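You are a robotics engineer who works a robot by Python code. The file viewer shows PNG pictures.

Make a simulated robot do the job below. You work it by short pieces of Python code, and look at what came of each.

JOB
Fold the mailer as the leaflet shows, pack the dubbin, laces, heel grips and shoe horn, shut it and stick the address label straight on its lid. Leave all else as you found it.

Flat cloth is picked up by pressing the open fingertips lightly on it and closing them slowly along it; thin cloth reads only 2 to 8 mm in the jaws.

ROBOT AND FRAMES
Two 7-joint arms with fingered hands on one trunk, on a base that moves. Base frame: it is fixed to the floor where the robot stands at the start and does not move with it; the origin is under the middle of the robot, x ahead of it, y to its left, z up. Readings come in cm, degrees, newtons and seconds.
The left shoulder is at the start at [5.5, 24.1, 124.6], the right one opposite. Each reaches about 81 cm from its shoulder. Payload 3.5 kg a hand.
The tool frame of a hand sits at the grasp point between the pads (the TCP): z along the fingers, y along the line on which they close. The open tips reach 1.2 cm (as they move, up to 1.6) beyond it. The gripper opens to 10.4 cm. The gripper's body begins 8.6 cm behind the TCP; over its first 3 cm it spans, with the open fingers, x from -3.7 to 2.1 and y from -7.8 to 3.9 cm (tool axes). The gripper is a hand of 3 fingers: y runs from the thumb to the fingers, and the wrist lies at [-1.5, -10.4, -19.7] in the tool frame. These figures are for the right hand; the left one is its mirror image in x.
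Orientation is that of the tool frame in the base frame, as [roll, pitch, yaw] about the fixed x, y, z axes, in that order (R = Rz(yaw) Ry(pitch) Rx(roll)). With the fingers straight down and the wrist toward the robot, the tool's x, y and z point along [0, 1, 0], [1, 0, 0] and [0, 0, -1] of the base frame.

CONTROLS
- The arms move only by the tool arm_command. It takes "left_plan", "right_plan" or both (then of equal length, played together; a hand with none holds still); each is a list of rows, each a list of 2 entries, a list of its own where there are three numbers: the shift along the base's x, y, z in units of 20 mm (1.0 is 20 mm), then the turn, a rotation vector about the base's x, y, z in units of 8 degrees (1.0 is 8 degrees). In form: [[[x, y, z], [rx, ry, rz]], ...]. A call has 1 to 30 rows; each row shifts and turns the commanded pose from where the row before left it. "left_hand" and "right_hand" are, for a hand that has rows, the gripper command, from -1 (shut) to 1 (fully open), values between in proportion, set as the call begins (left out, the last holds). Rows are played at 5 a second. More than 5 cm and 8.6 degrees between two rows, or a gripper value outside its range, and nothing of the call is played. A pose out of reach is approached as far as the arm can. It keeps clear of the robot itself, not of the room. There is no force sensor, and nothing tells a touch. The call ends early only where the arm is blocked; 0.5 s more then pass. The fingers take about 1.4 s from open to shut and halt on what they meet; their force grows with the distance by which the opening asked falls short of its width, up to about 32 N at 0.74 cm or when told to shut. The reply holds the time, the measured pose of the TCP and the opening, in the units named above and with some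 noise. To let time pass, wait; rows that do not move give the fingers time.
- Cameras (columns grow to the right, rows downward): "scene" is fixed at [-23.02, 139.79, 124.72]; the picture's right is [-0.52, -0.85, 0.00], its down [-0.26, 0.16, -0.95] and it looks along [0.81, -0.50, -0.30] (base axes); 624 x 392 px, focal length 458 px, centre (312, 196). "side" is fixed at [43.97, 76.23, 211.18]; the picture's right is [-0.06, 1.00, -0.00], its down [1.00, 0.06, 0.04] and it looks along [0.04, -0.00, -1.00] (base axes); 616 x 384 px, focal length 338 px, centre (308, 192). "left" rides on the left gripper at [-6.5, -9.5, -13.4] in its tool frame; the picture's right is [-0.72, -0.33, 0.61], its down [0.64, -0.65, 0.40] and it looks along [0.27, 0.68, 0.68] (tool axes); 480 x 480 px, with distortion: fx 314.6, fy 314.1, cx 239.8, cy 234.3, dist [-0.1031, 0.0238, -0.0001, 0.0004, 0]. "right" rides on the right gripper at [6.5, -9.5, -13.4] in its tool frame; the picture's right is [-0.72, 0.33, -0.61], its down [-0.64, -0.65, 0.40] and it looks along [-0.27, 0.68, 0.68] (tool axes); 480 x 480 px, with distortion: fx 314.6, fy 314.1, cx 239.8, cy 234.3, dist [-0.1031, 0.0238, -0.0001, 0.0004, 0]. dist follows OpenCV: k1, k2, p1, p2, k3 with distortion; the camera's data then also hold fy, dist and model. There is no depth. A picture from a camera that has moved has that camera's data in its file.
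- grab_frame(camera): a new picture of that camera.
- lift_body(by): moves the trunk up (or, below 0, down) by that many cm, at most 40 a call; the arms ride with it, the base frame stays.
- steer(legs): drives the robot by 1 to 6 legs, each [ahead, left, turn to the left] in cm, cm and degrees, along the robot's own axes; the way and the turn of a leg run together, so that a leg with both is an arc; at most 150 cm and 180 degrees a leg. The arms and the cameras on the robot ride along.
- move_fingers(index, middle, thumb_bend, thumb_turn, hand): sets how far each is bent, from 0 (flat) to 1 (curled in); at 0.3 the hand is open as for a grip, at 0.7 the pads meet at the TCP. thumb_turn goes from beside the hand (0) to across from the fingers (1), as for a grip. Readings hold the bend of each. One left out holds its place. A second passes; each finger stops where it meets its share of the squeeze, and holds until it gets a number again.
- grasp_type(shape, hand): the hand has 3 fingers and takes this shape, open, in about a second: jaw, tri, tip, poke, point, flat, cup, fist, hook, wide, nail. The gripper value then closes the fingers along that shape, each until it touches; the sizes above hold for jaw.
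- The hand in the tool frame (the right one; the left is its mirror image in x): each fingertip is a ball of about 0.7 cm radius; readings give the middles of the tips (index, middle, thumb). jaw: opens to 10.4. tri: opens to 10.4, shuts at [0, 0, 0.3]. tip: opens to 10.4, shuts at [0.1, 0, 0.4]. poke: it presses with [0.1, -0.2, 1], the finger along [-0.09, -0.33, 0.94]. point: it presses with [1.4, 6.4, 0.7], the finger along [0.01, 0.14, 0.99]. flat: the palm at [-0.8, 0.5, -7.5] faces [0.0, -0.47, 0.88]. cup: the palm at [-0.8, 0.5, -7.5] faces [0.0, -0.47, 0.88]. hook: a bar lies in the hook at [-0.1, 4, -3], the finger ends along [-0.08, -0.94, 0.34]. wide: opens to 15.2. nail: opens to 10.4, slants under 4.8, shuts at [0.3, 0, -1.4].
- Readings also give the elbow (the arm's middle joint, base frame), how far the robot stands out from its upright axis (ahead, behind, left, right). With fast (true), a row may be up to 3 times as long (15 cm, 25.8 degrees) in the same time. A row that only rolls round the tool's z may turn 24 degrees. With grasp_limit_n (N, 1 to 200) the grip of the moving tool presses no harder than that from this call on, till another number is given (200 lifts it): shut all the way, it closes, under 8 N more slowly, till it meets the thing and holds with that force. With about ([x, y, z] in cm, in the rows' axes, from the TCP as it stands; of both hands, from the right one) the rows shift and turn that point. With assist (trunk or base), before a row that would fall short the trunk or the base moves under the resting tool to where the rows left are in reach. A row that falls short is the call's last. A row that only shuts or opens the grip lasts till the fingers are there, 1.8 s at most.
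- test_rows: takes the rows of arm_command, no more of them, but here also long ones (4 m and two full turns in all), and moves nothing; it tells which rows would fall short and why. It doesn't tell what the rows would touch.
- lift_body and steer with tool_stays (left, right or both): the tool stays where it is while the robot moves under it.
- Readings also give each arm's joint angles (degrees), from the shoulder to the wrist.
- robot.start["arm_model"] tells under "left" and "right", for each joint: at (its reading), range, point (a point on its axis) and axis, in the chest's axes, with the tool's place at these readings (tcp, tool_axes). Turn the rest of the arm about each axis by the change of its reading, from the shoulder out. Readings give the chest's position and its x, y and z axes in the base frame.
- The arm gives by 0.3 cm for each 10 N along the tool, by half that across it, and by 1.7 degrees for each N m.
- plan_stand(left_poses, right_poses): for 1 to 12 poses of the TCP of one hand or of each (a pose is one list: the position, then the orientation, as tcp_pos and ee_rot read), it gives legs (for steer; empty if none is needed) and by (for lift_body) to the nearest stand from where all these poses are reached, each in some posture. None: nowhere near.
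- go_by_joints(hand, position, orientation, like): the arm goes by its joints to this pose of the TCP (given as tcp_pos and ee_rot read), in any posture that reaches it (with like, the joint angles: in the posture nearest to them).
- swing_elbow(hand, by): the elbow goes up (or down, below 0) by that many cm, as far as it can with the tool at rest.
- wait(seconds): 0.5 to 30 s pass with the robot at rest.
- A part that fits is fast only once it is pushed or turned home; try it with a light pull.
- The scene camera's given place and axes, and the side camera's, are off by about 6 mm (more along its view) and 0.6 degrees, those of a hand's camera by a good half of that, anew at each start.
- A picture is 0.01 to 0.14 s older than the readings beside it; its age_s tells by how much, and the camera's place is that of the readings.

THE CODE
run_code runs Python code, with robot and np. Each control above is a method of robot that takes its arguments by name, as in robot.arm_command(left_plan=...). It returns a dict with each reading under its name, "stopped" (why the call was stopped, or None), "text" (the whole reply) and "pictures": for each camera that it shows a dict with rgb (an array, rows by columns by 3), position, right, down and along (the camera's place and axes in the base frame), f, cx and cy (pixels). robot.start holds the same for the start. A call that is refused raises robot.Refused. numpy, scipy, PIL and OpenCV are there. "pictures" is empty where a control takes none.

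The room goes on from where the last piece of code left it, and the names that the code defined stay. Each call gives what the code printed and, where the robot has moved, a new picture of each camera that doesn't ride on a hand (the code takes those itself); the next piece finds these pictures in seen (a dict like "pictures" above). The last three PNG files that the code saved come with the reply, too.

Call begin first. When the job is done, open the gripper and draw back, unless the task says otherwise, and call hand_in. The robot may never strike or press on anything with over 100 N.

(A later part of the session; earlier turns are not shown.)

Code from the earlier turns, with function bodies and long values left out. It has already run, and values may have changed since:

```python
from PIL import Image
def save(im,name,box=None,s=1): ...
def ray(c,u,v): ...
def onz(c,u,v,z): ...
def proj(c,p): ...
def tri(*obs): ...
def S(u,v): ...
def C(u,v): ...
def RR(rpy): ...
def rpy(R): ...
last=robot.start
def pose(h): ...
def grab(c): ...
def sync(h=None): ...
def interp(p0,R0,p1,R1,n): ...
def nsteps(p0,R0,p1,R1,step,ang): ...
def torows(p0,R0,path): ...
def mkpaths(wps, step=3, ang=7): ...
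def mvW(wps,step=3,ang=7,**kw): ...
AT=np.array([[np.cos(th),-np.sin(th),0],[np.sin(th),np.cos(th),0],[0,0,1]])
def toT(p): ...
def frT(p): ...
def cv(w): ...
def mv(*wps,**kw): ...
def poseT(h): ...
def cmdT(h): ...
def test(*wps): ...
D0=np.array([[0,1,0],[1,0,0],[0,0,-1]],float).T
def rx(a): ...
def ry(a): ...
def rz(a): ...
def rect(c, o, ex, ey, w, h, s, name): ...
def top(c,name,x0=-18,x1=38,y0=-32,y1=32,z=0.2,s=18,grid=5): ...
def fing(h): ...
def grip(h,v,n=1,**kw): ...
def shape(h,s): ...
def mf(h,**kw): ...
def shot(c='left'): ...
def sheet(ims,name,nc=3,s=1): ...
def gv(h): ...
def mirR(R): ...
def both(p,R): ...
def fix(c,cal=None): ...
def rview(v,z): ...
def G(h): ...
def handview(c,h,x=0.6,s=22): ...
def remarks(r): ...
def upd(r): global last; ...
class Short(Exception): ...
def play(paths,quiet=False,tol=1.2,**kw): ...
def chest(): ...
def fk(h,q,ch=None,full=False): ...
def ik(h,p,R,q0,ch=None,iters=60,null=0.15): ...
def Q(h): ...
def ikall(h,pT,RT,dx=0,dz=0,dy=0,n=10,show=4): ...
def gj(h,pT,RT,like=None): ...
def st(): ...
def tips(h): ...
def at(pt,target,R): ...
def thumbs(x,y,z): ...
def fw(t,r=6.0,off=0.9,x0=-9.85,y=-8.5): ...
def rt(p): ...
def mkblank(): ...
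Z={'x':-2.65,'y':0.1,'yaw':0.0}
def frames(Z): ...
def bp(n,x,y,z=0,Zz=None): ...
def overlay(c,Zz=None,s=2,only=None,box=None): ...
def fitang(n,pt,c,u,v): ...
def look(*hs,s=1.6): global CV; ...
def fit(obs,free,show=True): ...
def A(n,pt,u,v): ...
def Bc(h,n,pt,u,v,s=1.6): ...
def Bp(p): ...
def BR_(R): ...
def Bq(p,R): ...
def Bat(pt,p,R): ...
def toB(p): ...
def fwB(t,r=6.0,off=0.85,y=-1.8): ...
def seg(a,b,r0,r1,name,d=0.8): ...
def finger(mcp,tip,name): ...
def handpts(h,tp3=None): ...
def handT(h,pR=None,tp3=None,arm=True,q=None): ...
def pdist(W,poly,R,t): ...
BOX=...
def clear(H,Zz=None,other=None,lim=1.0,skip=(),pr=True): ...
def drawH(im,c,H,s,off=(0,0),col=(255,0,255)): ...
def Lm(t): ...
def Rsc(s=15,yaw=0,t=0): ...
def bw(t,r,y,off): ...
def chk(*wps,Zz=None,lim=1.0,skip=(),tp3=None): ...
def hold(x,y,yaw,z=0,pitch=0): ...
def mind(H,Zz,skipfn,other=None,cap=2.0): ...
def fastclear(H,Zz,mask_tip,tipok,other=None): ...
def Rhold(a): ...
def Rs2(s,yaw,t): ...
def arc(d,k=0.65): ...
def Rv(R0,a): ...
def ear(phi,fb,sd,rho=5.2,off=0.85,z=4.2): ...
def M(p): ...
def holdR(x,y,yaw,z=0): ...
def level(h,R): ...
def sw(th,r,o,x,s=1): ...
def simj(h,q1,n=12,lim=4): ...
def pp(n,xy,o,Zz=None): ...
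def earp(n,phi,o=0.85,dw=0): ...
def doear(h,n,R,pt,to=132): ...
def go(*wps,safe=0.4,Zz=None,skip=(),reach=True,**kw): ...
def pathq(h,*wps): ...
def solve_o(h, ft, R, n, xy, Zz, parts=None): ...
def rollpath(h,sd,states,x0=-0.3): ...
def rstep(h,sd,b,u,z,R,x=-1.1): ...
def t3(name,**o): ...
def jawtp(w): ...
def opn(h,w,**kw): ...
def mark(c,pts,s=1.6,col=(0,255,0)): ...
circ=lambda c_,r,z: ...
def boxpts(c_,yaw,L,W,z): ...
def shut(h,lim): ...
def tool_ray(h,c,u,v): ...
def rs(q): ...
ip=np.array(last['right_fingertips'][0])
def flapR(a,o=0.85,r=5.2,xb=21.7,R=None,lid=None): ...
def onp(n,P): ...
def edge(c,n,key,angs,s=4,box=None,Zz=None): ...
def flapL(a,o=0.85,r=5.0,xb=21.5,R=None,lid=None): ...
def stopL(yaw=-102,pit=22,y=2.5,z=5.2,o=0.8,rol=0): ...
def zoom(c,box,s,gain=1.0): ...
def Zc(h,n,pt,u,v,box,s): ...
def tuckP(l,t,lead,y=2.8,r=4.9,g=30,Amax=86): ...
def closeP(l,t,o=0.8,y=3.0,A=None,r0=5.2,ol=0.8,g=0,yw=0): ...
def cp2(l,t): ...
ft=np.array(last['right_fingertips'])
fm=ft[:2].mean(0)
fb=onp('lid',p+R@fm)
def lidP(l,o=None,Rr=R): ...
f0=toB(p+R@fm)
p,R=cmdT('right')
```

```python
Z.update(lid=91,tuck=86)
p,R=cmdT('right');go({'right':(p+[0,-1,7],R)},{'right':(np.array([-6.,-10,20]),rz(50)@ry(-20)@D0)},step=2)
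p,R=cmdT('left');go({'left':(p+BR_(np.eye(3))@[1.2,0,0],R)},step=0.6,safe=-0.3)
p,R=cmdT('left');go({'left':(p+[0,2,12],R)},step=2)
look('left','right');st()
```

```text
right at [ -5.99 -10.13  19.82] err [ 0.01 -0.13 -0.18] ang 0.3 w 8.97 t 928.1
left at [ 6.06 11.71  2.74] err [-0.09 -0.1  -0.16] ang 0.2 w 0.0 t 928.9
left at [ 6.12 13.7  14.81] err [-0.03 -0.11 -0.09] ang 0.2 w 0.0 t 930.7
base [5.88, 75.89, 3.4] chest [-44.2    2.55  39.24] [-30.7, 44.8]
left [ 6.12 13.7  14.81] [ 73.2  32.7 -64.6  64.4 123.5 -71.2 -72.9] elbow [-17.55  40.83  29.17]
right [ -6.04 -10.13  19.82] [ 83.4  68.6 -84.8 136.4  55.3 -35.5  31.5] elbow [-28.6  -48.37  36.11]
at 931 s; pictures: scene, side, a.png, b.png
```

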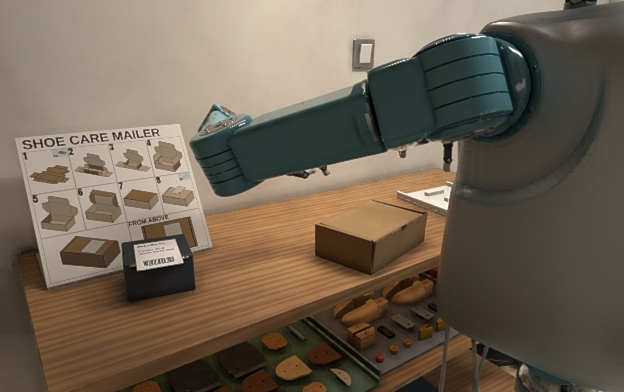

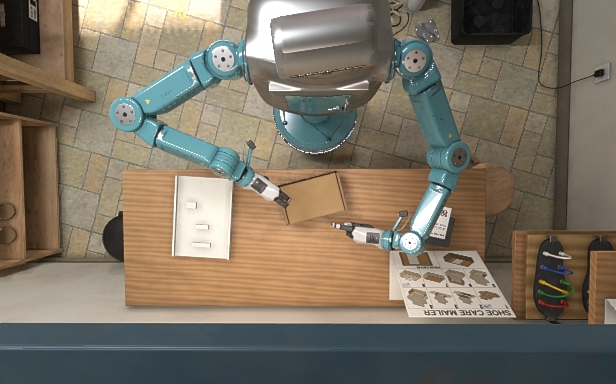

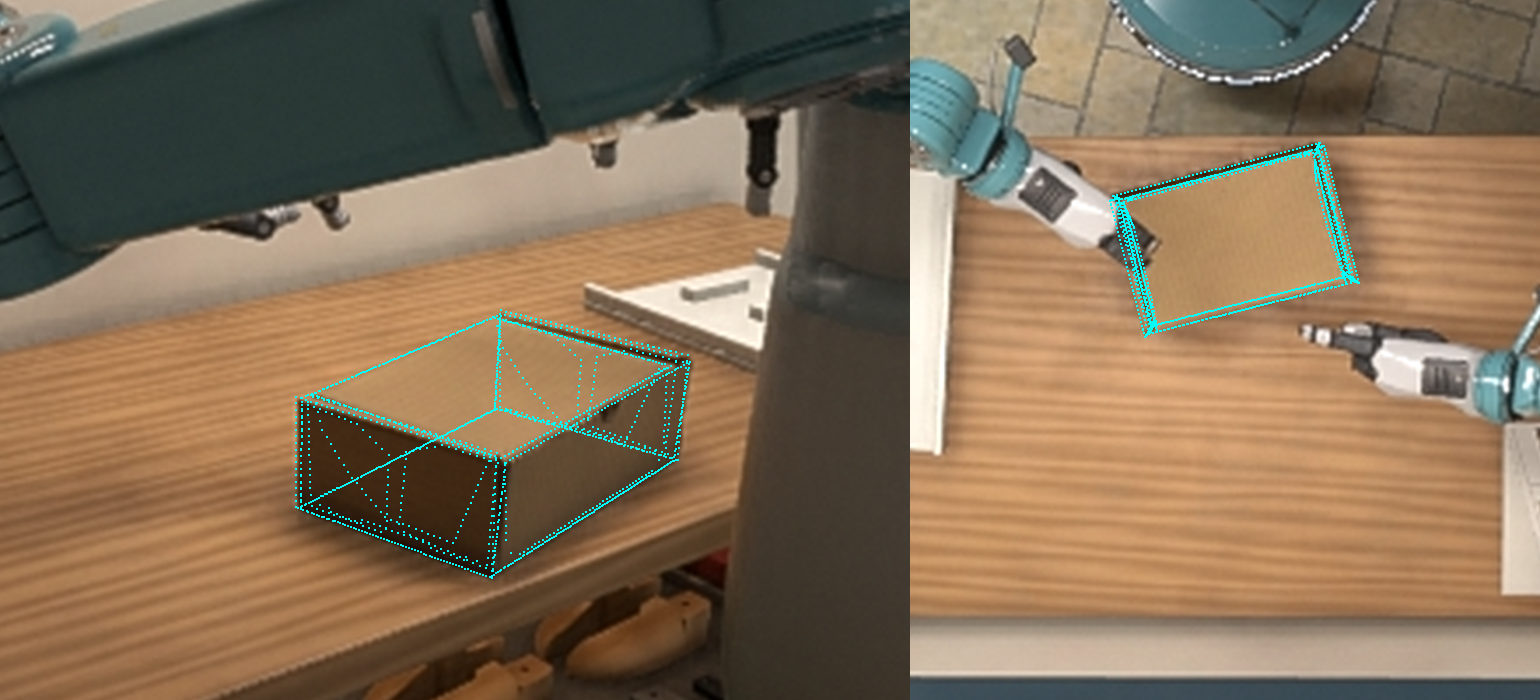

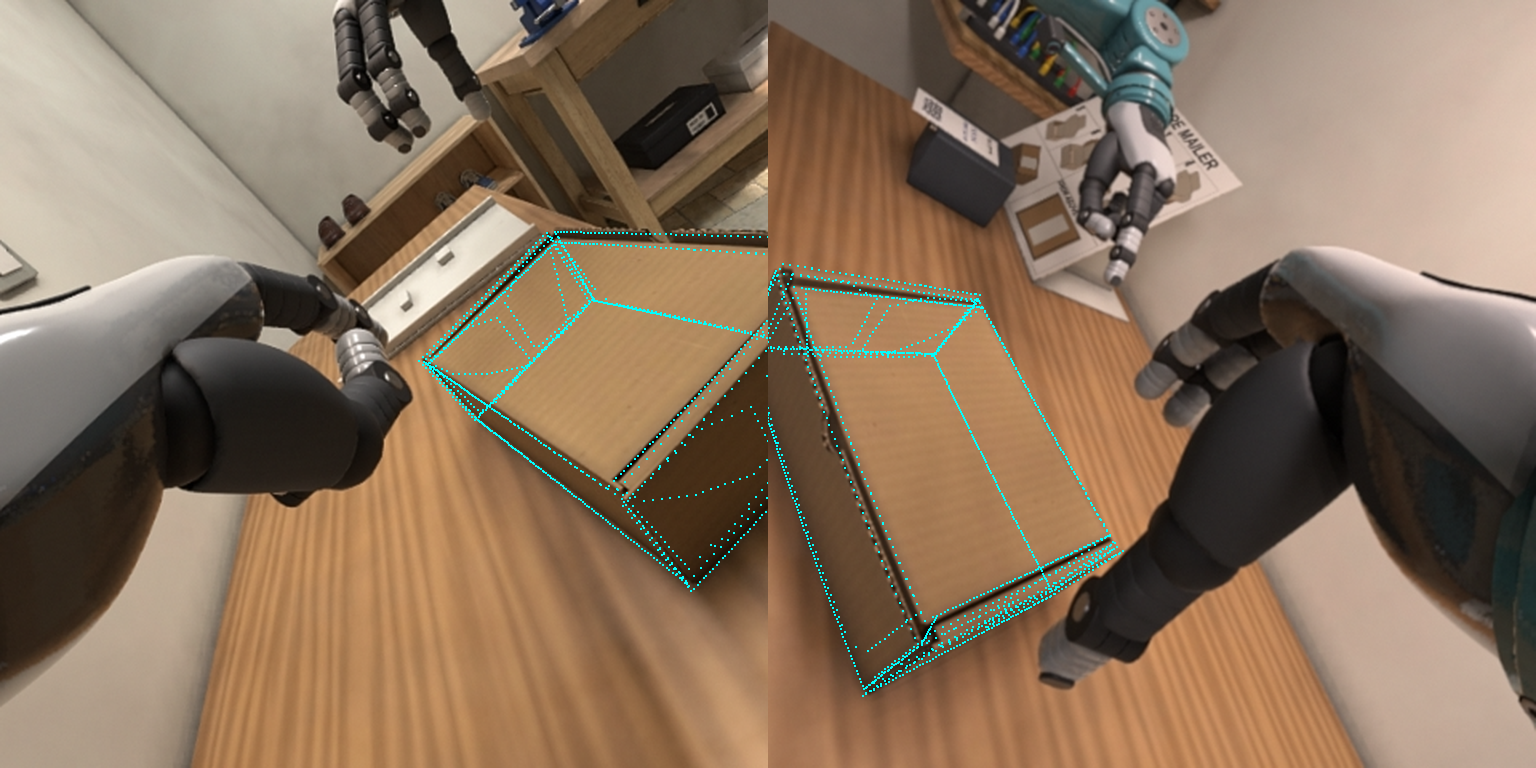

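```python
l1=(np.array([-2.,30,20]),rz(-50)@ry(-15)@D0);l2=(np.array([-2.,52,19]),rz(0)@ry(-8)@D0)
chk({'left':l1},{'left':l2},lim=5)
go({'left':l1},{'left':l2},step=3,safe=2)
shape('left','jaw');opn('left',4)
r1=(np.array([4.,18,18]),rz(62)@ry(-20)@D0)
chk({'right':r1},lim=5)
go({'right':r1},step=3,safe=2)
TV=[G('left'),G('right'),G('scene'),G('side')]
Image.fromarray(np.hstack([zoom(TV[0],(0,0,480,480),1.6),zoom(TV[1],(0,0,480,480),1.6)])).save('b.png');st()
```

```text
chk n 15 {} margin {'left': 27} err {'left': np.float64(0.0)}
left at [-2.16 51.81 18.81] err [-0.16 -0.19 -0.19] ang 0.5 w 0.0 t 934.2
chk n 10 {} margin {'right': 10} err {'right': np.float64(0.0)}
right at [ 3.97 17.59 18.16] err [-0.03 -0.41  0.16] ang 0.3 w 8.96 t 939.5
base [5.88, 75.89, 3.4] chest [-44.2    2.52  39.28] [-30.7, 44.8]
left [-2.15 51.77 18.83] [ 64.2  97.2 -64.6 109.4  77.2 -38.5  20.3] elbow [-43.03  56.64  40.54]
right [ 3.97 17.59 18.16] [ 87.   10.2 -88.2  84.9  61.4 -34.1  22.9] elbow [-12.35 -23.8   34.21]
at 940 s; pictures: scene, side, b.png
```

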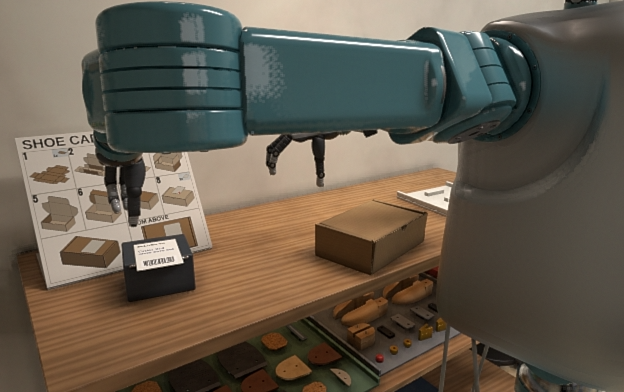

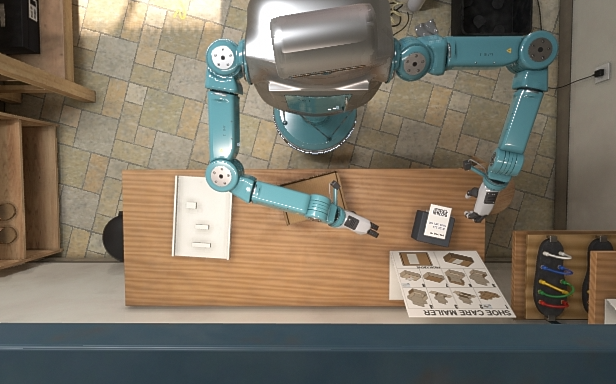

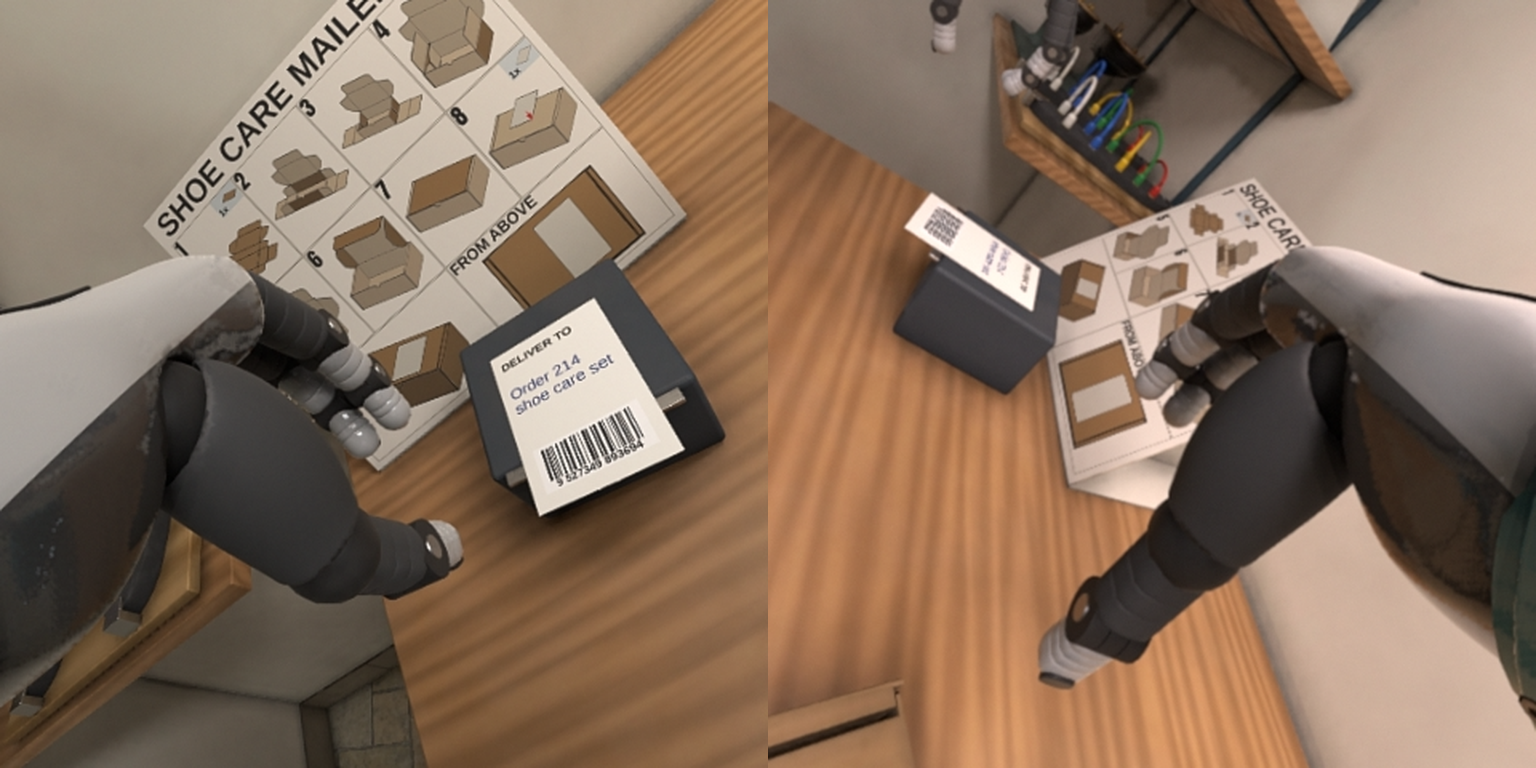

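```python
LB={}
LB['FL']=t3('front-left',v0=(540,516),v1=(931,193))
LB['FR']=t3('front-right',v0=(684,449),v1=(904,226))
LB['BR']=t3('back-right',v0=(594,298),v1=(1030,312))
LB['BL']=t3('back-left',v0=(490,361),v1=(1041,268))
Image.fromarray(np.hstack([zoom(TV[0],(280,150,470,340),4,1.5),zoom(TV[1],(65,105,195,255),760/150,1.6)])).save('d.png')
Image.fromarray(np.hstack([zoom(TV[2],(115,225,205,310),8,1.5),zoom(TV[3],(400,190,468,258),10,1.3)])).save('c.png')
```

```text
front-left [ 0.23 50.86  7.31] [0.03, 0.03]
front-right [-1.42 43.44  7.43] [0.01, 0.01]
back-right [ 9.67 41.01  7.31] [0.09, 0.09]
back-left [11.29 48.41  7.54] [0.06, 0.06]
at 940 s; pictures: d.png, c.png
```

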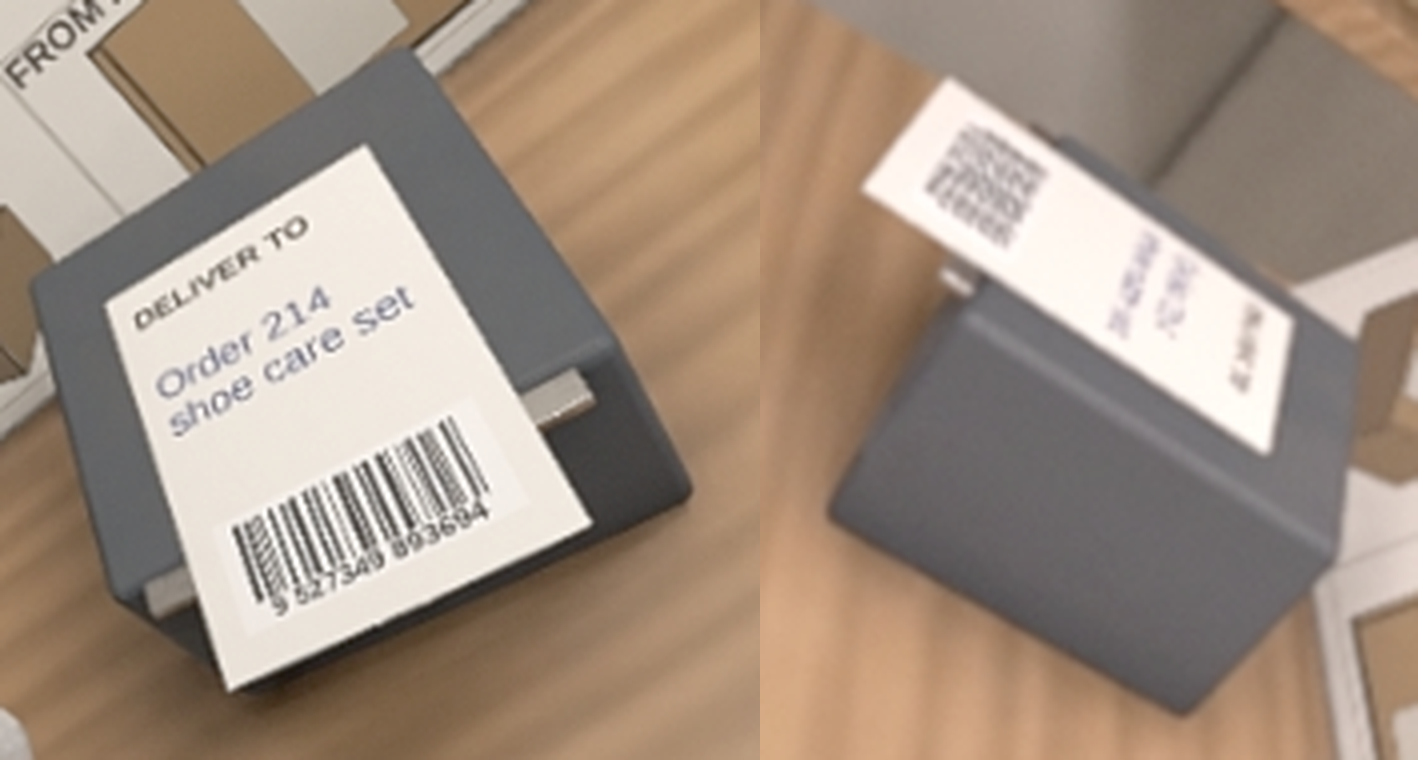

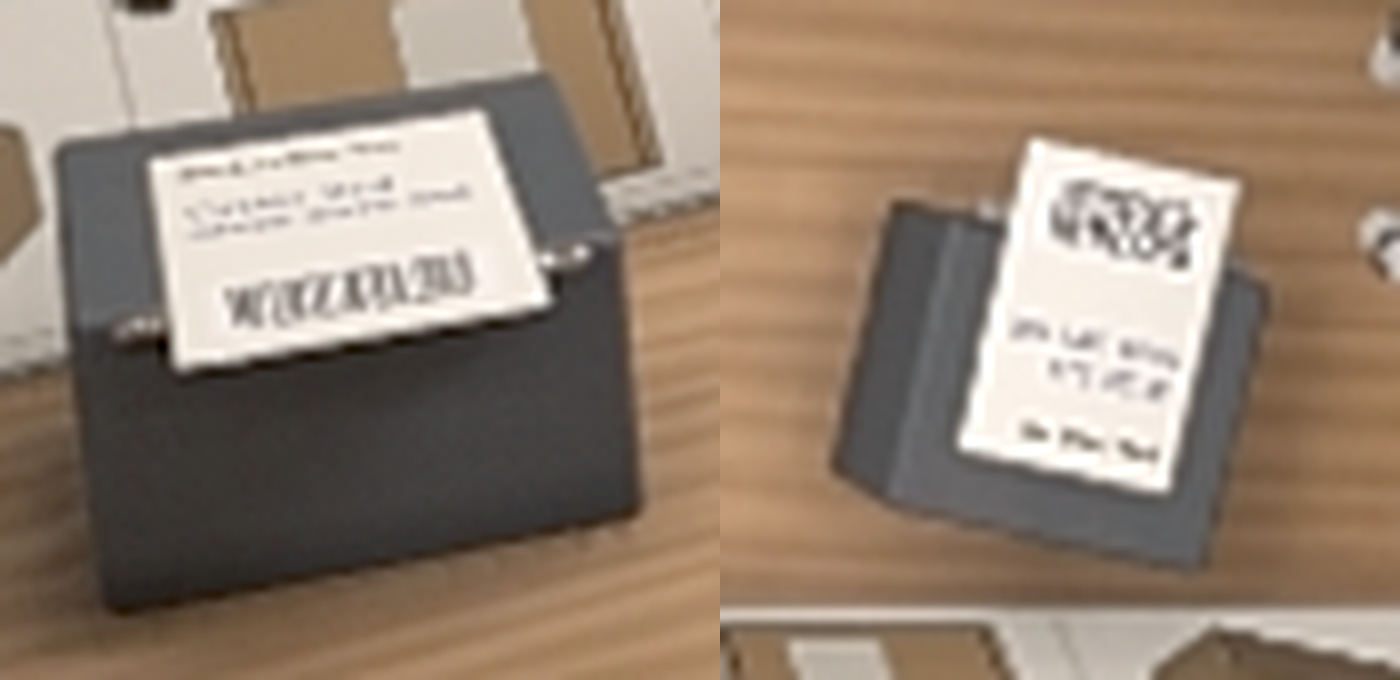

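```python
C4=np.array([LB[k] for k in('FL','FR','BR','BL')]);Lc=C4.mean(0);d=(C4[2]+C4[3]-C4[0]-C4[1]);Ly=np.degrees(np.arctan2(d[1],d[0]));print(Lc,Ly,np.linalg.norm(d)/2,np.linalg.norm(C4[0]+C4[3]-C4[1]-C4[2])/2)
def toL(P): return ((np.array(P)-[Lc[0],Lc[1],0])@rz(Ly)).round(2)
def Lp(p): return rz(Ly)@np.array(p,float)+[Lc[0],Lc[1],0]
def tz(name,a,b):
    X,rs=tri((TV[0],280+a[0]/4-.5,150+a[1]/4-.5),(TV[1],65+(b[0]-760)/5.067-.5,105+b[1]/5.067-.5));print(name,toL(toT(X)),rs)
tz('bar front right top',(594,396),(942,272));tz('body front right top',(612,342),(972,312));tz('body front right bottom',(692,493),(829,510));tz('body back right top',(412,47),(1336,556))
print(robot.start['arm_model']['left']['range'])
BOX['disp']=([2.2,37.5,0],[16,54,7.4])
pin=np.array([0,-0.3,0.3])
for A_ in (55,62,70):
    pr=at(pin,Lp([-4.5,0,7.4]),rz(Ly)@ry(-A_)@D0)
    for q0 in (Q('left'),[30,40,-40,90,0,60,0]):
        q,e,m=ik('left',frT(pr[0]),AT@pr[1],np.array(q0,float),iters=80,null=0.1)
        print(A_,np.round(q),round(e,1),round(m),clear(handT('left',pr,jawtp(3),q=q),lim=3,pr=False))
```

```text
[ 4.94 45.93  7.4 ] -12.43013416141236 11.340409818029798 7.586333429139225
bar front right top [-3.23 -5.    7.31] [0.04, 0.04]
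body front right top [-2.28 -5.8   7.29] [0.08, 0.08]
body front right bottom [-2.33 -5.82  0.29] [0.07, 0.07]
body back right top [ 8.17 -5.94  7.16] [0.08, 0.08]
[[-66.0, 170.0], [-23.0, 147.0], [-147.0, 147.0], [2.0, 144.0], [-164.0, 164.0], [-115.0, 115.0], [-172.0, 172.0]]
55 [ 49.  80. -96.  92.  84.  55.  -5.] 0.0 51 {'thT/disp': 2.0, 'mid2/disp': 2.7, 'midT/disp': 1.2, 'idxT/disp': 1.2, 'idx2/disp': 2.8}
55 [-14.  65. -11.  92.  52.  32.   8.] 0.0 52 {'thT/disp': 2.0, 'mid2/disp': 2.7, 'midT/disp': 1.2, 'idxT/disp': 1.2, 'idx2/disp': 2.8}
62 [ 170.  147. -147.   90.  -33.   35.   66.] 12.0 0 {'thT/disp': 1.8, 'mid2/disp': 2.9, 'midT/disp': 1.4, 'idxT/disp': 1.4, 'idx2/disp': 3.0}
62 [-10.  61. -15.  87.  48.  41.  10.] 0.0 56 {'thT/disp': 1.8, 'mid2/disp': 2.9, 'midT/disp': 1.4, 'idxT/disp': 1.4, 'idx2/disp': 3.0}
70 [ 170.  147. -147.   83.  -25.   44.   56.] 12.2 0 {'cam/table': 2.4, 'thT/disp': 1.5, 'idxT/disp': 1.7, 'midT/disp': 1.6}
70 [ -5.  56. -18.  79.  43.  51.  12.] 0.0 61 {'cam/table': 2.4, 'thT/disp': 1.5, 'idxT/disp': 1.7, 'midT/disp': 1.6}
at 940 s; pictures: none, as the robot has not moved
```

```python
Zsave=dict(Z)
def placeL(A_=68): return Bat(pin,[-3.7,-1.8,10.8],ry(-A_)@D0)
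for x,y,yaw in [(-3.5,1,14),(2,2,-24),(6,6,-24),(8,10,-20),(8,12,-12),(4,8,-35)]:
    Z.update(x=x,y=y,yaw=yaw);pr=placeL()
    q,e,m=ik('left',frT(pr[0]),AT@pr[1],np.array([0,45,-20,90,30,55,10.]),iters=100,null=0.1)
    wr=pr[0]+pr[1]@[1.5,-10.4,-19.7]
    prr=Bat(ip,[4.8,-1.8,8.6],rz(75-yaw*0.6)@ry(-15)@D0);q2,e2,m2=ik('right',frT(prr[0]),AT@prr[1],np.array(Q('right')),iters=100,null=0.1)
    print((x,y,yaw),'L',np.round(q),round(e,1),round(m),'wrist',wr.round(0),'elb',toT(fk('left',q,None,True)[2])[3].round(0),'R',np.round(q2),round(e2,1),round(m2))
Z.update(Zsave)
print({k:v for k,v in last.items() if k not in('pictures','text')})
```

```text
(-3.5, 1, 14) L [  5. -10. -61.  87.  69.  74. -90.] 0.0 13 wrist [-29.  -6.   9.] elb [-42.  19.  10.] R [ 59.  38. -63.  88.  99. -52. -51.] 0.0 56
(2, 2, -24) L [ -5.   3. -31. 107.  31.  11. -36.] 0.0 26 wrist [-22.  12.   9.] elb [-46.  27.   9.] R [ 64.  43. -72.  92.  91. -38. -33.] 0.0 52
(6, 6, -24) L [  2.   8. -28. 105.  31.  10. -27.] 0.0 31 wrist [-18.  16.   9.] elb [-43.  30.   9.] R [ 65.  32. -69.  79.  90. -41. -35.] 0.0 55
(8, 10, -20) L [  2.   9. -24. 104.  33.  10. -27.] 0.0 32 wrist [-17.  19.   9.] elb [-42.  30.   9.] R [ 66.  22. -66.  68.  90. -44. -40.] 0.0 45
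(8, 12, -12) L [ -1.   2. -20. 104.  38.  11. -40.] 0.0 25 wrist [-18.  17.   9.] elb [-44.  27.   9.] R [ 67.  15. -63.  59.  91. -48. -47.] 0.0 38
(4, 8, -35) L [  6.  26. -33. 107.  28.  14.  -7.] 0.0 37 wrist [-17.  23.   9.] elb [-40.  39.  11.] R [ 68.  36. -78.  92.  76. -34. -12.] 0.0 52
{'stopped': None, 't': 939.5, 'left_tcp_pos': [49.45, 127.7, 100.83], 'left_ee_rot': [171.9, 0.2, 93.0], 'left_width': 3.94, 'left_shape': 'jaw', 'left_bend': [0.55, 0.55, 0.55, 1.0], 'left_fingertips': [[-0.62, 2.71, 0.42], [1.12, 2.64, 0.36], [0.08, -2.79, 0.34]], 'left_joint angles': [64.2, 97.2, -64.6, 109.4, 77.2, -38.5, 20.3], 'left_elbow': [8.36, 130.21, 122.54], 'right_tcp_pos': [57.53, 93.93, 100.16], 'right_ee_rot': [159.8, -0.2, 155.5], 'right_width': 8.96, 'right_shape': 'fingers', 'right_bend': [0.47, 0.47, 0.23, 1.0], 'right_fingertips': [[0.63, 3.68, 0.29], [-0.99, 3.65, 0.35], [-0.52, -6.64, -0.14]], 'right_joint angles': [87.0, 10.2, -88.2, 84.9, 61.4, -34.1, 22.9], 'right_elbow': [43.62, 51.67, 116.21], "right joints allow a turn about the tool's z of": [110.0, 0.0], 'trunk travel left (down, up)': [-30.7, 44.8], 'robot x, y, heading': [5.88, 75.89, 3.4], 'stands out': [56.9, 24.0, 60.0, 32.4], 'chest position': [10.31, 76.11, 121.28], 'chest axes': [[0.9907, 0.0607, -0.1215], [-0.0612, 0.9981, 0.0002], [0.1213, 0.0073, 0.9926]]}
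at 940 s; pictures: none, as the robot has not moved
```

```python
shape('right','point');upd(robot.wait(seconds=0.5));print(fing('right'))
ip=np.array(last['right_fingertips'][0])
def rotB(Zz,cor,a):
    c=np.array([Zz['x'],Zz['y'],0]);P=c+rz(Zz['yaw'])@[cor[0],cor[1],0];c2=P+rz(a)@(c-P)
    return dict(Zz,x=c2[0],y=c2[1],yaw=Zz['yaw']+a)
def Bz(Zz,p): return rz(Zz['yaw'])@np.array(p,float)+[Zz['x'],Zz['y'],0]
Ra=rz(42)@ry(-12)@D0
a0=at(ip,Bp([-10,9,14]),Ra);a1=at(ip,Bp([-9.6,9,3.8]),Ra)
chk({'right':a0},{'right':a1},lim=2.5);pathq('right',{'right':a0},{'right':a1})
for a in (0,-12,-24):
    Zz=rotB(Z,(0,-19),a);pr=at(ip,Bz(Zz,[-8.2,9,3.8]),Ra);print(round(Zz['x'],1),round(Zz['y'],1),Zz['yaw'],end=' ');clear(handT('right',pr),Zz,lim=2)
```

```text
('point', 0.02, [0.28, 1.0, 0.98, 0.87], [[1.36, 6.28, -0.05], [-0.86, -0.69, -5.6], [1.74, 2.96, -2.73]])
chk n 14 {'r:idxT/F': (1.2, 12), 'r:idx2/F': (1.4, 13), 'r:idx1/F': (1.5, 13), 'r:idxT/tuck': (1.8, 13), 'r:idxT/eFL': (2.0, 12), 'r:idxT/lid': (2.1, 12), 'r:idx2/tuck': (2.1, 13), 'r:idx2/lid': (2.4, 12), 'r:idxT/iL': (2.4, 12), 'r:idx2/eFL': (2.4, 13), 'r:idxT/sL': (2.4, 13), 'r:idx1/lid': (2.4, 13), 'r:idx1/tuck': (2.4, 13)} margin {'right': 0} err {'right': np.float64(4.6)}
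0 [ 1.7 16.4 17.5] [ 85.  13. -87.  93.  52. -39.  33.] 0.0
2 [-2.9 13.2 16.4] [ 80.  19. -85. 109.  40. -50.  44.] 0.0
4 [-7.5 10.  15.3] [ 75.  24. -84. 123.  32. -61.  53.] 0.0
6 [-12.1   6.8  14.3] [ 70.  27. -85. 135.  25. -72.  59.] 0.0
8 [-16.8   3.6  13.2] [ 65.  30. -88. 144.  17. -83.  65.] 0.8
10 [-19.    2.1  10.1] [ 59.  32. -93. 144.   7. -84.  66.] 2.4
12 [-18.8   2.1   5. ] [ 51.  34. -95. 140.  -1. -75.  64.] 0.0
13 [-18.7   2.1   2.4] [ 48.  35. -95. 136.  -5. -71.  63.] 0.0
-3.5 0.9 14.3     {'idxT/F': -0.1, 'idx2/F': 0.0, 'idx1/F': 0.1, 'idxT/tuck': 0.4, 'idx2/tuck': 0.7, 'idx2/lid': 1.0, 'idx1/lid': 1.0, 'idx1/tuck': 1.0, 'idxT/eFL': 1.3, 'idxT/iL': 1.3, 'idx2/eFL': 1.6, 'idxT/sL': 1.6, 'idx2/iL': 1.7, 'idx1/eFL': 1.8, 'idxT/lid': 1.9, 'idx2/sL': 2.0}
0.4 1.5 2.3000000000000007     {'idxT/F': -0.1, 'idx2/F': -0.1, 'idx1/F': -0.1, 'idxT/tuck': 0.4, 'idx2/tuck': 0.6, 'idx1/lid': 0.8, 'idx1/tuck': 0.8, 'idx2/lid': 0.9, 'idxT/eFL': 1.3, 'idxT/iL': 1.3, 'mid1/F': 1.5, 'idx2/eFL': 1.6, 'idxT/sL': 1.6, 'idx2/iL': 1.7, 'idxT/lid': 1.8, 'idx1/eFL': 1.9}
4.4 1.2 -9.7     {'idx1/F': -0.3, 'idx2/F': -0.2, 'idxT/F': -0.1, 'idxT/tuck': 0.4, 'mid1/F': 0.5, 'idx2/tuck': 0.5, 'idx1/lid': 0.6, 'idx1/tuck': 0.6, 'idx2/lid': 0.7, 'mid2/F': 0.9, 'idxT/eFL': 1.3, 'idxT/iL': 1.3, 'mid1/lid': 1.4, 'mid1/tuck': 1.4, 'mid2/tuck': 1.6, 'idx2/eFL': 1.6, 'idxT/sL': 1.6, 'idx2/iL': 1.7, 'idxT/lid': 1.8, 'mid2/lid': 1.9, 'idx1/eFL': 1.9, 'idx1/iL': 2.0, 'idx2/dL': 2.0}
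at 942 s; pictures: scene, side
```

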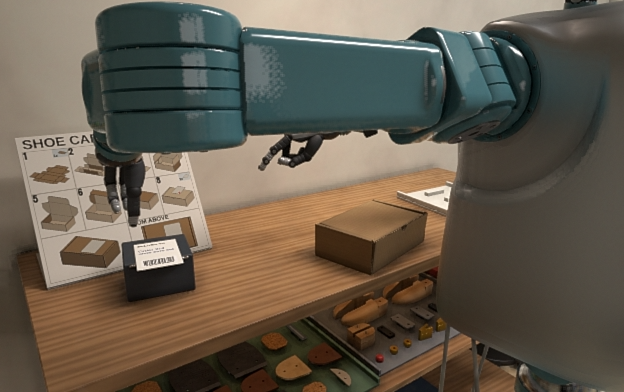

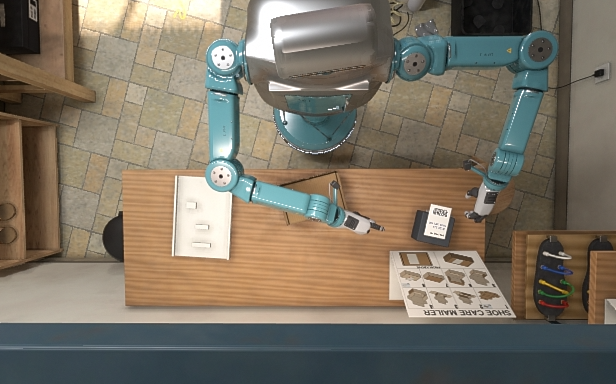

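```python
Rb=rz(76)@ry(-22)@D0
b0=at(ip,Bp([-5.6,-14.5,13]),Rb);b1=at(ip,Bp([-5.6,-13.5,3.6]),Rb)
chk({'right':b0},{'right':b1},lim=2.5)
wp=[]
for a in (0,-6,-12,-18,-24):
    Zz=rotB(Z,(29,0),a);pr=at(ip,Bz(Zz,[-5.6,-12.15,3.6]),Rb);wp.append({'right':pr});print(round(Zz['x'],1),round(Zz['y'],1),Zz['yaw'],Bz(Zz,[-7.15,-11.25,0]).round(1),Bz(Zz,[-7.15,11.25,0]).round(1),end=' ');clear(handT('right',pr),Zz,lim=0.8)
go({'right':b0},step=3);go({'right':b1},step=1.5)
mv(*wp[:3],step=0.5)
Z0=dict(Z);Z.update(rotB(Z0,(29,0),-12))
look('right');st()
```

```text
chk n 18 {'r:idxT/sR': (1.3, 17), 'r:idxT/eFR': (1.6, 17), 'r:idxT/pR': (1.8, 15), 'r:th2/table': (1.8, 17), 'r:idxT/iR': (1.9, 17), 'r:idx2/sR': (1.9, 17), 'r:thT/table': (2.0, 17), 'r:idx2/pR': (2.1, 16), 'r:idxT/F': (2.2, 17), 'r:idx2/eFR': (2.3, 17), 'r:idx1/sR': (2.4, 17), 'r:idx1/pR': (2.5, 17), 'r:idxT/dR': (2.5, 17)} margin {'right': 33} err {'right': np.float64(0.0)}
-3.5 0.9 14.3 [ -7.6 -11.8   0. ] [-13.2  10.    0. ]     {'idxT/sR': -0.1, 'idxT/eFR': 0.3, 'idx2/sR': 0.5, 'idxT/iR': 0.5}
-4.1 3.9 8.3 [-9.5 -8.3  0. ] [-12.8  14.    0. ]     {'idxT/sR': -0.1, 'idxT/eFR': 0.3, 'idx2/sR': 0.5, 'idxT/iR': 0.5}
-4.4 6.9 2.3000000000000007 [-11.1  -4.6   0. ] [-12.   17.9   0. ]     {'idxT/sR': -0.1, 'idxT/eFR': 0.3, 'idxT/iR': 0.5, 'idx2/sR': 0.6}
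-4.3 9.9 -3.6999999999999993 [-12.2  -0.8   0. ] [-10.7  21.6   0. ]     {'idxT/sR': -0.1, 'idxT/eFR': 0.3, 'idxT/iR': 0.5, 'idx2/sR': 0.6}
-4.0 12.9 -9.7 [-12.9   3.1   0. ] [-9.1 25.2  0. ]     {'idxT/sR': -0.1, 'idxT/eFR': 0.3, 'idxT/iR': 0.5, 'idx2/sR': 0.6}
right at [ -5.36 -20.77  10.76] err [ 0.07 -0.28  0.16] ang 0.3 w 0.02 t 944.8
right at [ -5.73 -19.66   1.16] err [-0.05 -0.14 -0.04] ang 0.2 w 0.02 t 946.6
right at [ -9.36 -11.78   1.19] err [ 0.21 -0.35 -0.01] ang 0.2 w 0.02 t 950.9
base [5.88, 75.89, 3.4] chest [-44.21   2.49  39.24] [-30.7, 44.8]
left [-2.16 51.79 18.82] [ 64.2  97.2 -64.6 109.4  77.2 -38.5  20.3] elbow [-42.84  56.66  40.76]
right [ -9.36 -11.78   1.19] [ 56.2  62.  -86.8 108.  127.6 -22.  -78.7] elbow [-29.26 -47.01  28.29]
at 951 s; pictures: scene, side, a.png, b.png
```

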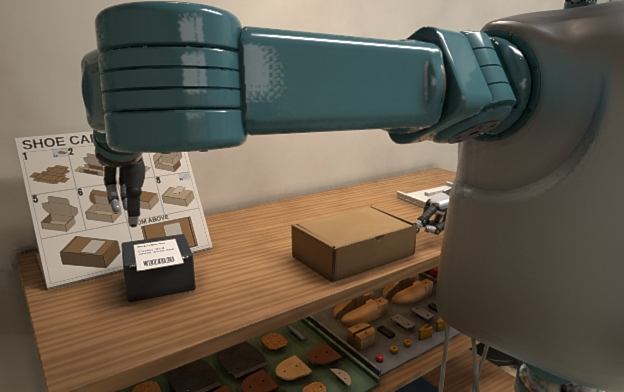

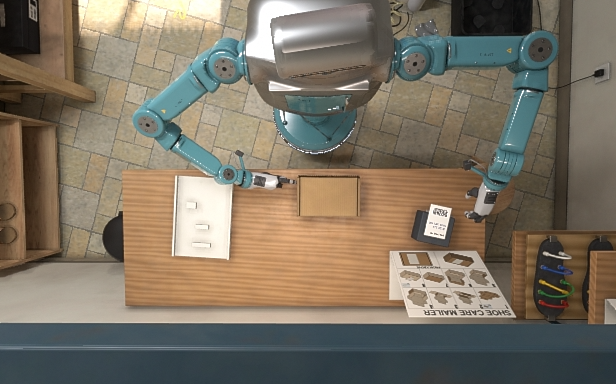

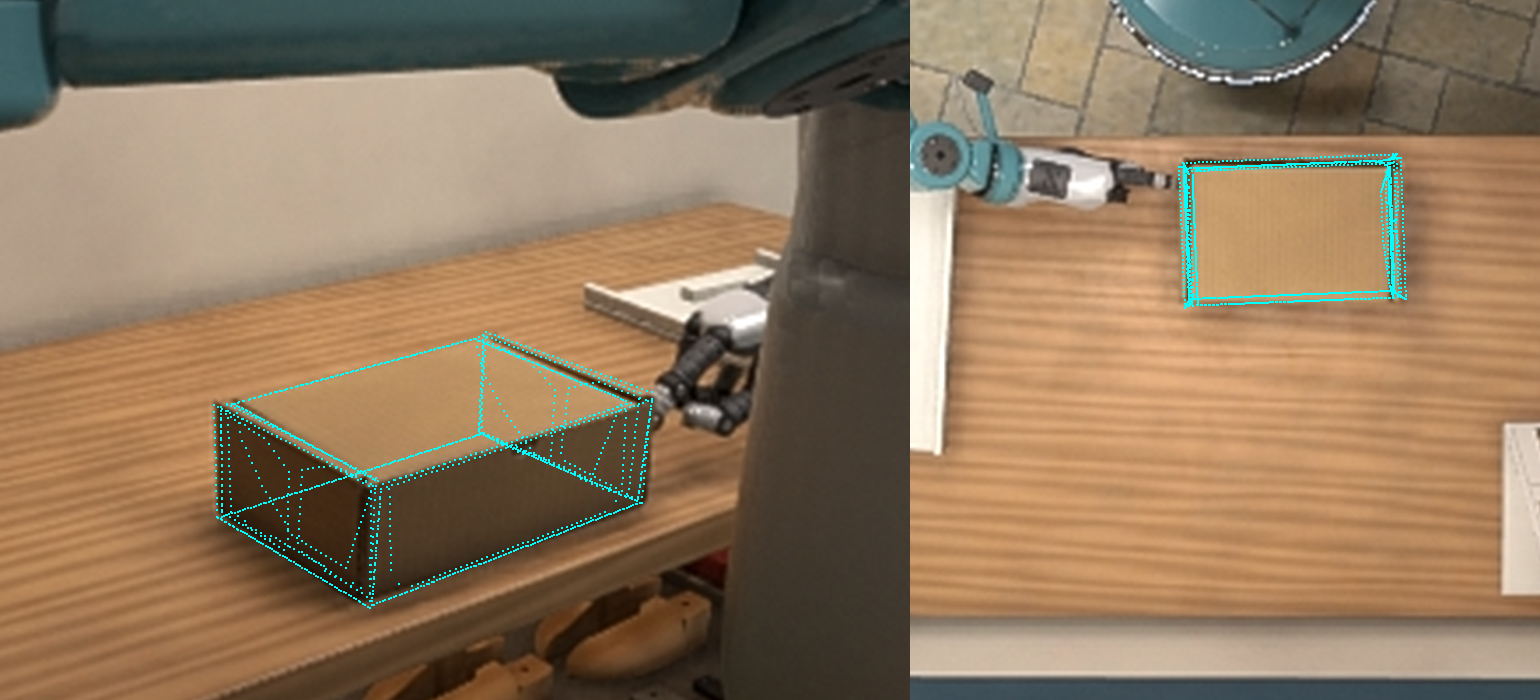

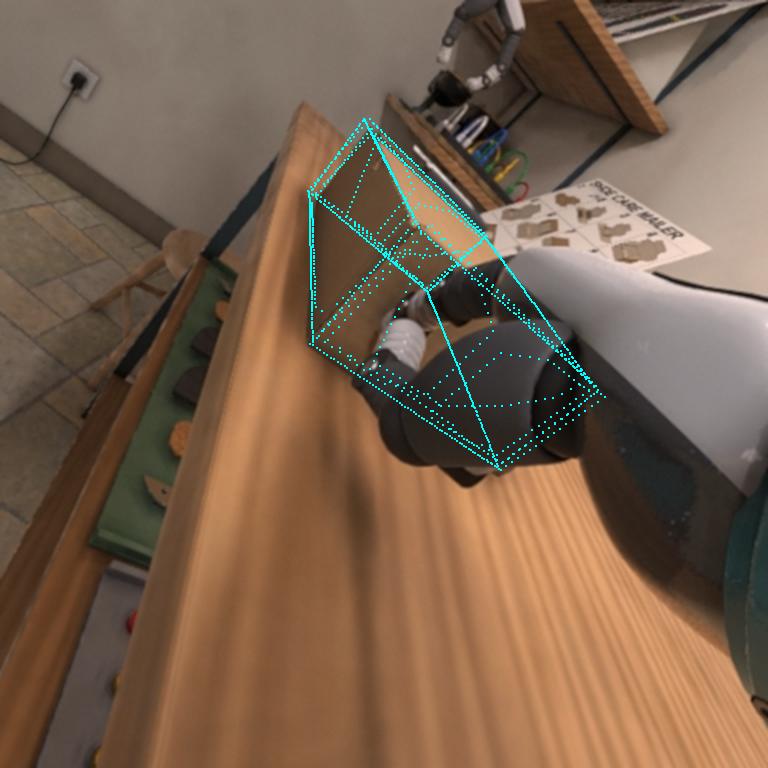

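```python
mv(*wp[3:],step=0.5)
Z.update(rotB(Z0,(29,0),-24));Z['yaw']-=1.5
p,R=cmdT('right');mv({'right':(p+[-0.3,-1.5,0.3],R)},step=0.8)
Ra=rz(45)@ry(-14)@D0
a0=at(ip,Bp([-10.5,-11,4.5]),rz(68)@ry(-18)@D0);a1=at(ip,Bp([-10.5,9,4.2]),Ra)
chk({'right':a0},{'right':a1},lim=2.0);pathq('right',{'right':a0},{'right':a1})
look('right')
```

```text
right at [-11.48  -4.21   1.29] err [ 0.16 -0.17  0.09] ang 0.2 w 0.02 t 954.6
right at [-12.04  -5.83   1.47] err [-0.11 -0.29 -0.03] ang 0.3 w 9.6 t 955.4
chk n 10 {'r:idxT/sR': (0.6, 0), 'r:idxT/F': (0.7, 1), 'r:idxT/eFR': (0.7, 1), 'r:idx2/sR': (0.9, 1), 'r:mid1/F': (0.9, 4), 'r:mid1/eFR': (0.9, 4), 'r:idx2/F': (1.0, 1), 'r:idx2/eFR': (1.0, 1), 'r:idxT/iR': (1.2, 0), 'r:mid2/F': (1.2, 4), 'r:mid2/eFR': (1.2, 4), 'r:idx1/sR': (1.3, 1), 'r:mid1/sR': (1.3, 4), 'r:idx2/pR': (1.5, 1), 'r:idx1/F': (1.5, 1), 'r:idx1/eFR': (1.5, 1), 'r:mid2/sR': (1.5, 4), 'r:idx1/pR': (1.6, 1), 'r:mid1/pR': (1.6, 4), 'r:mid1/iR': (1.6, 4), 'r:idx2/iR': (1.7, 1), 'r:mid1/lid': (2.0, 4), 'r:mid2/iR': (2.0, 4)} margin {'right': 0} err {'right': np.float64(10.4)}
0 [-13.8  -4.3   1.8] [  94.   44. -139.  121.  122.   16.  -56.] 0.0
2 [-17.4  -1.8   2.5] [  97.   36. -144.  131.  147.   34.  -73.] 0.0
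4 [-17.    4.    2.5] [  93.   23. -136.  129.  163.   48.  -77.] 0.0
6 [-16.5   9.8   2.6] [  95.    5. -136.  124.  164.   59.  -67.] 5.0
8 [-16.1  15.6   2.6] [  74.    6. -114.  118.  164.   69.  -93.] 10.4
9 [-15.9  18.6   2.6] [  44.    4.  -87.  110.  164.   72. -126.] 7.2
at 955 s; pictures: scene, side, a.png, b.png
```

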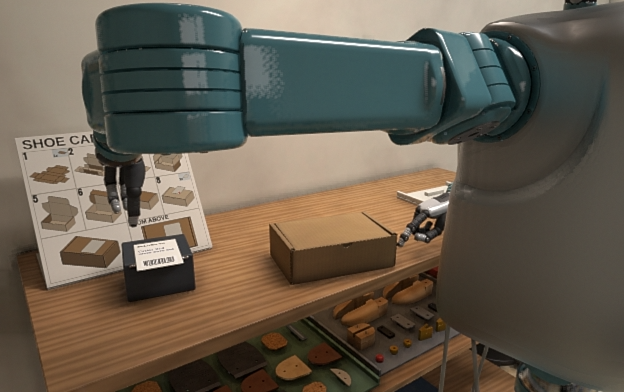

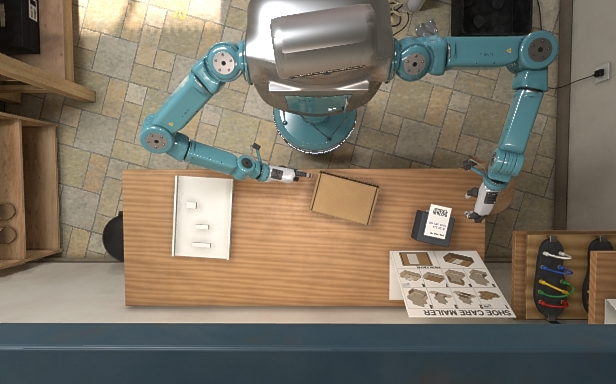

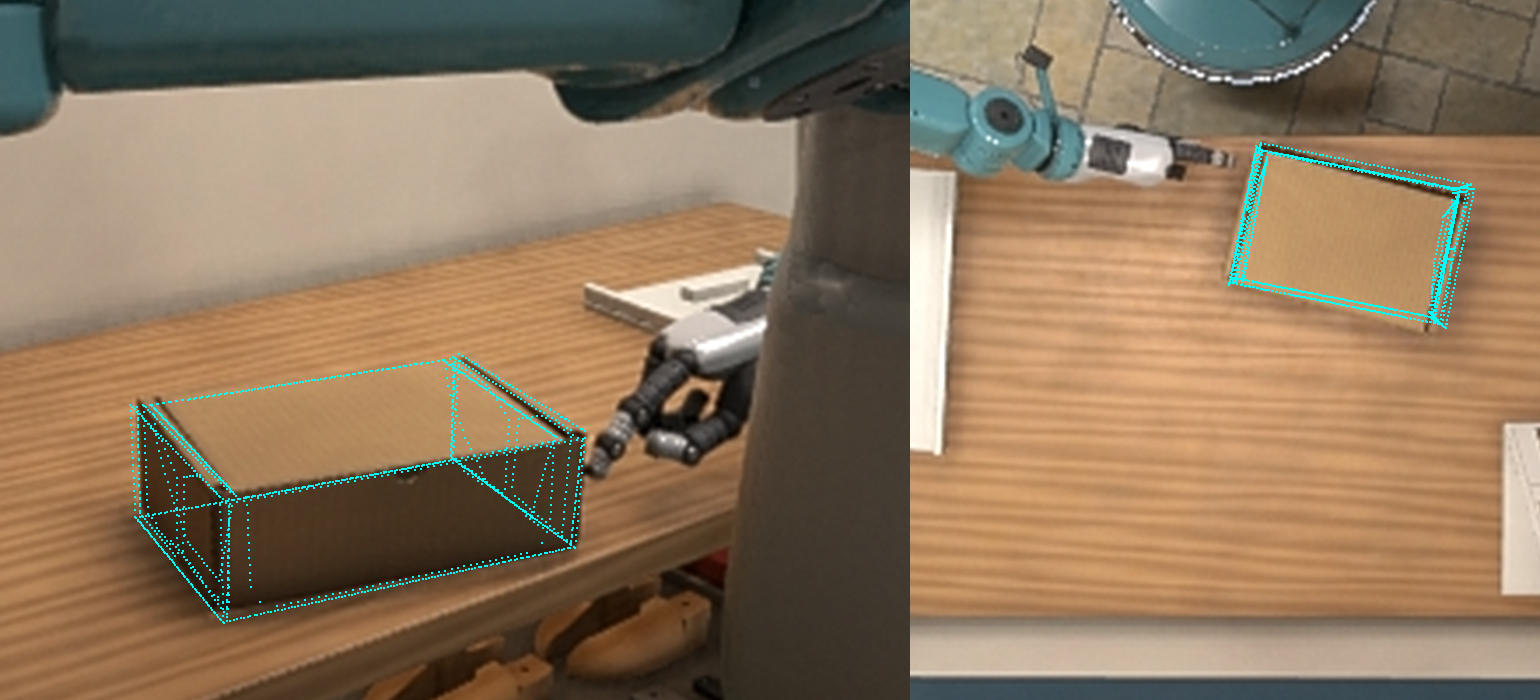

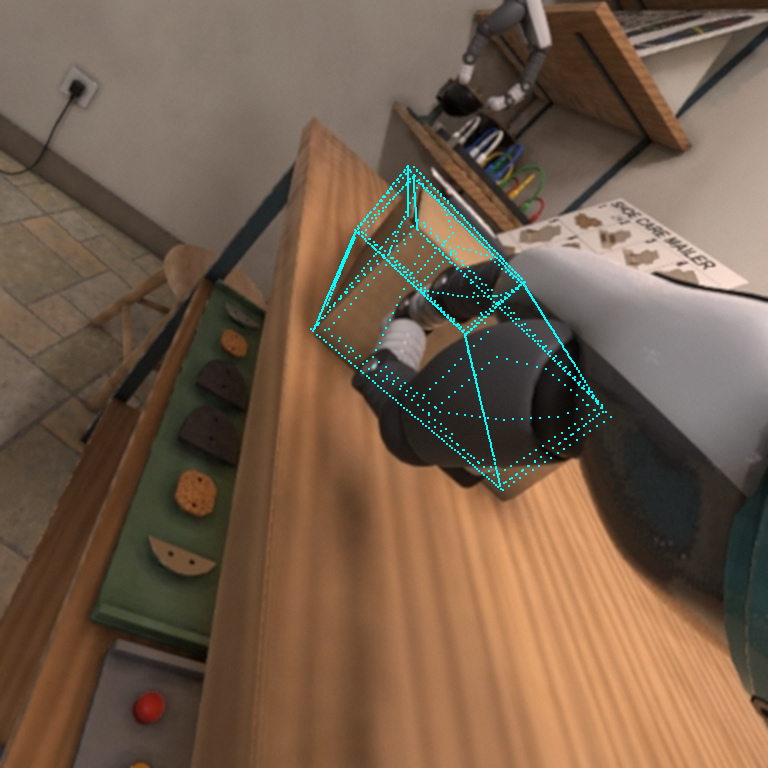

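```python
fit([A('floor',(-7.15,11.25),219,616),A('floor',(7.15,11.25),140,515),A('floor',(-7.15,-11.25),573,547),A('sL',(7.3,18.7),138,401),A('sR',(7.3,-18.7),463,355),A('sR',(-7.3,-18.7),583,433),Bc('right','floor',(-7.15,-11.25),315,330),Bc('right','floor',(7.15,-11.25),506,499)],['x','y','yaw'])
p,R=cmdT('right');go({'right':(p+[2,-4,9],R)},{'right':(np.array([-2.,-14,17]),rz(65)@ry(-15)@D0)},step=2.5)
opn('left',0.3)
pl=(np.array([-11.,32,16]),rz(-22)@ry(-60)@D0)
for q0 in ([30,60,-60,110,70,40,-10],[0,50,-20,110,40,30,0]):
    q,e,m=ik('left',frT(pl[0]),AT@pl[1],np.array(q0,float),iters=100,null=0.1);print(np.round(q),e,m);simj('left',q)
pathq('left',{'left':pl})
Rl=rz(-20)@ry(-58)@D0
print(test({'left':pl},{'left':(Bp([-10,7,5.8]),Rl)},{'left':(Bp([0,4,5.8]),Rl)})['text'][:50])
```

```text
{'x': -3.55, 'y': 12.54, 'yaw': -13.22} res [0.6 1.3 0.3 1.2 1.1 1.  1.9 2.1]
right at [ -1.79 -14.2   17.21] err [ 0.21 -0.2   0.21] ang 0.2 w 9.6 t 957.8
[  4.  94. -61. 132.  84.  64. -31.] 4.143159969120916e-14 12.02993092105416
simj {}
[-47.  46.  18. 132.  32.  19.   9.] 1.6983388127524947e-14 12.0058175948204
simj {}
0 [-3.1 49.5 18.6] [ 64. 102. -70. 117.  69. -27.  28.] 0.0
2 [-5.4 44.5 17.9] [ 84. 108. -98. 128.  23. -13.  64.] 0.0
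4 [-7.6 39.5 17.1] [ 121.  120. -137.  134.  -11.   -7.   77.] 0.0
6 [-9.9 34.5 16.4] [ 136.  139. -147.  134.  -22.    8.   68.] 5.2
7 [-11.  32.  16.] [ 138.  147. -147.  133.  -23.   17.   61.] 8.2
every row is in reach
left fingertips at the last pose, as now bent (base frame): [[51.5, 91.5, 88.1], [52.0, 93.1, 88.2], [50.7, 92.4, 86.7]]
every row is in reach
left fingertips at the last
at 960 s; pictures: scene, side
```

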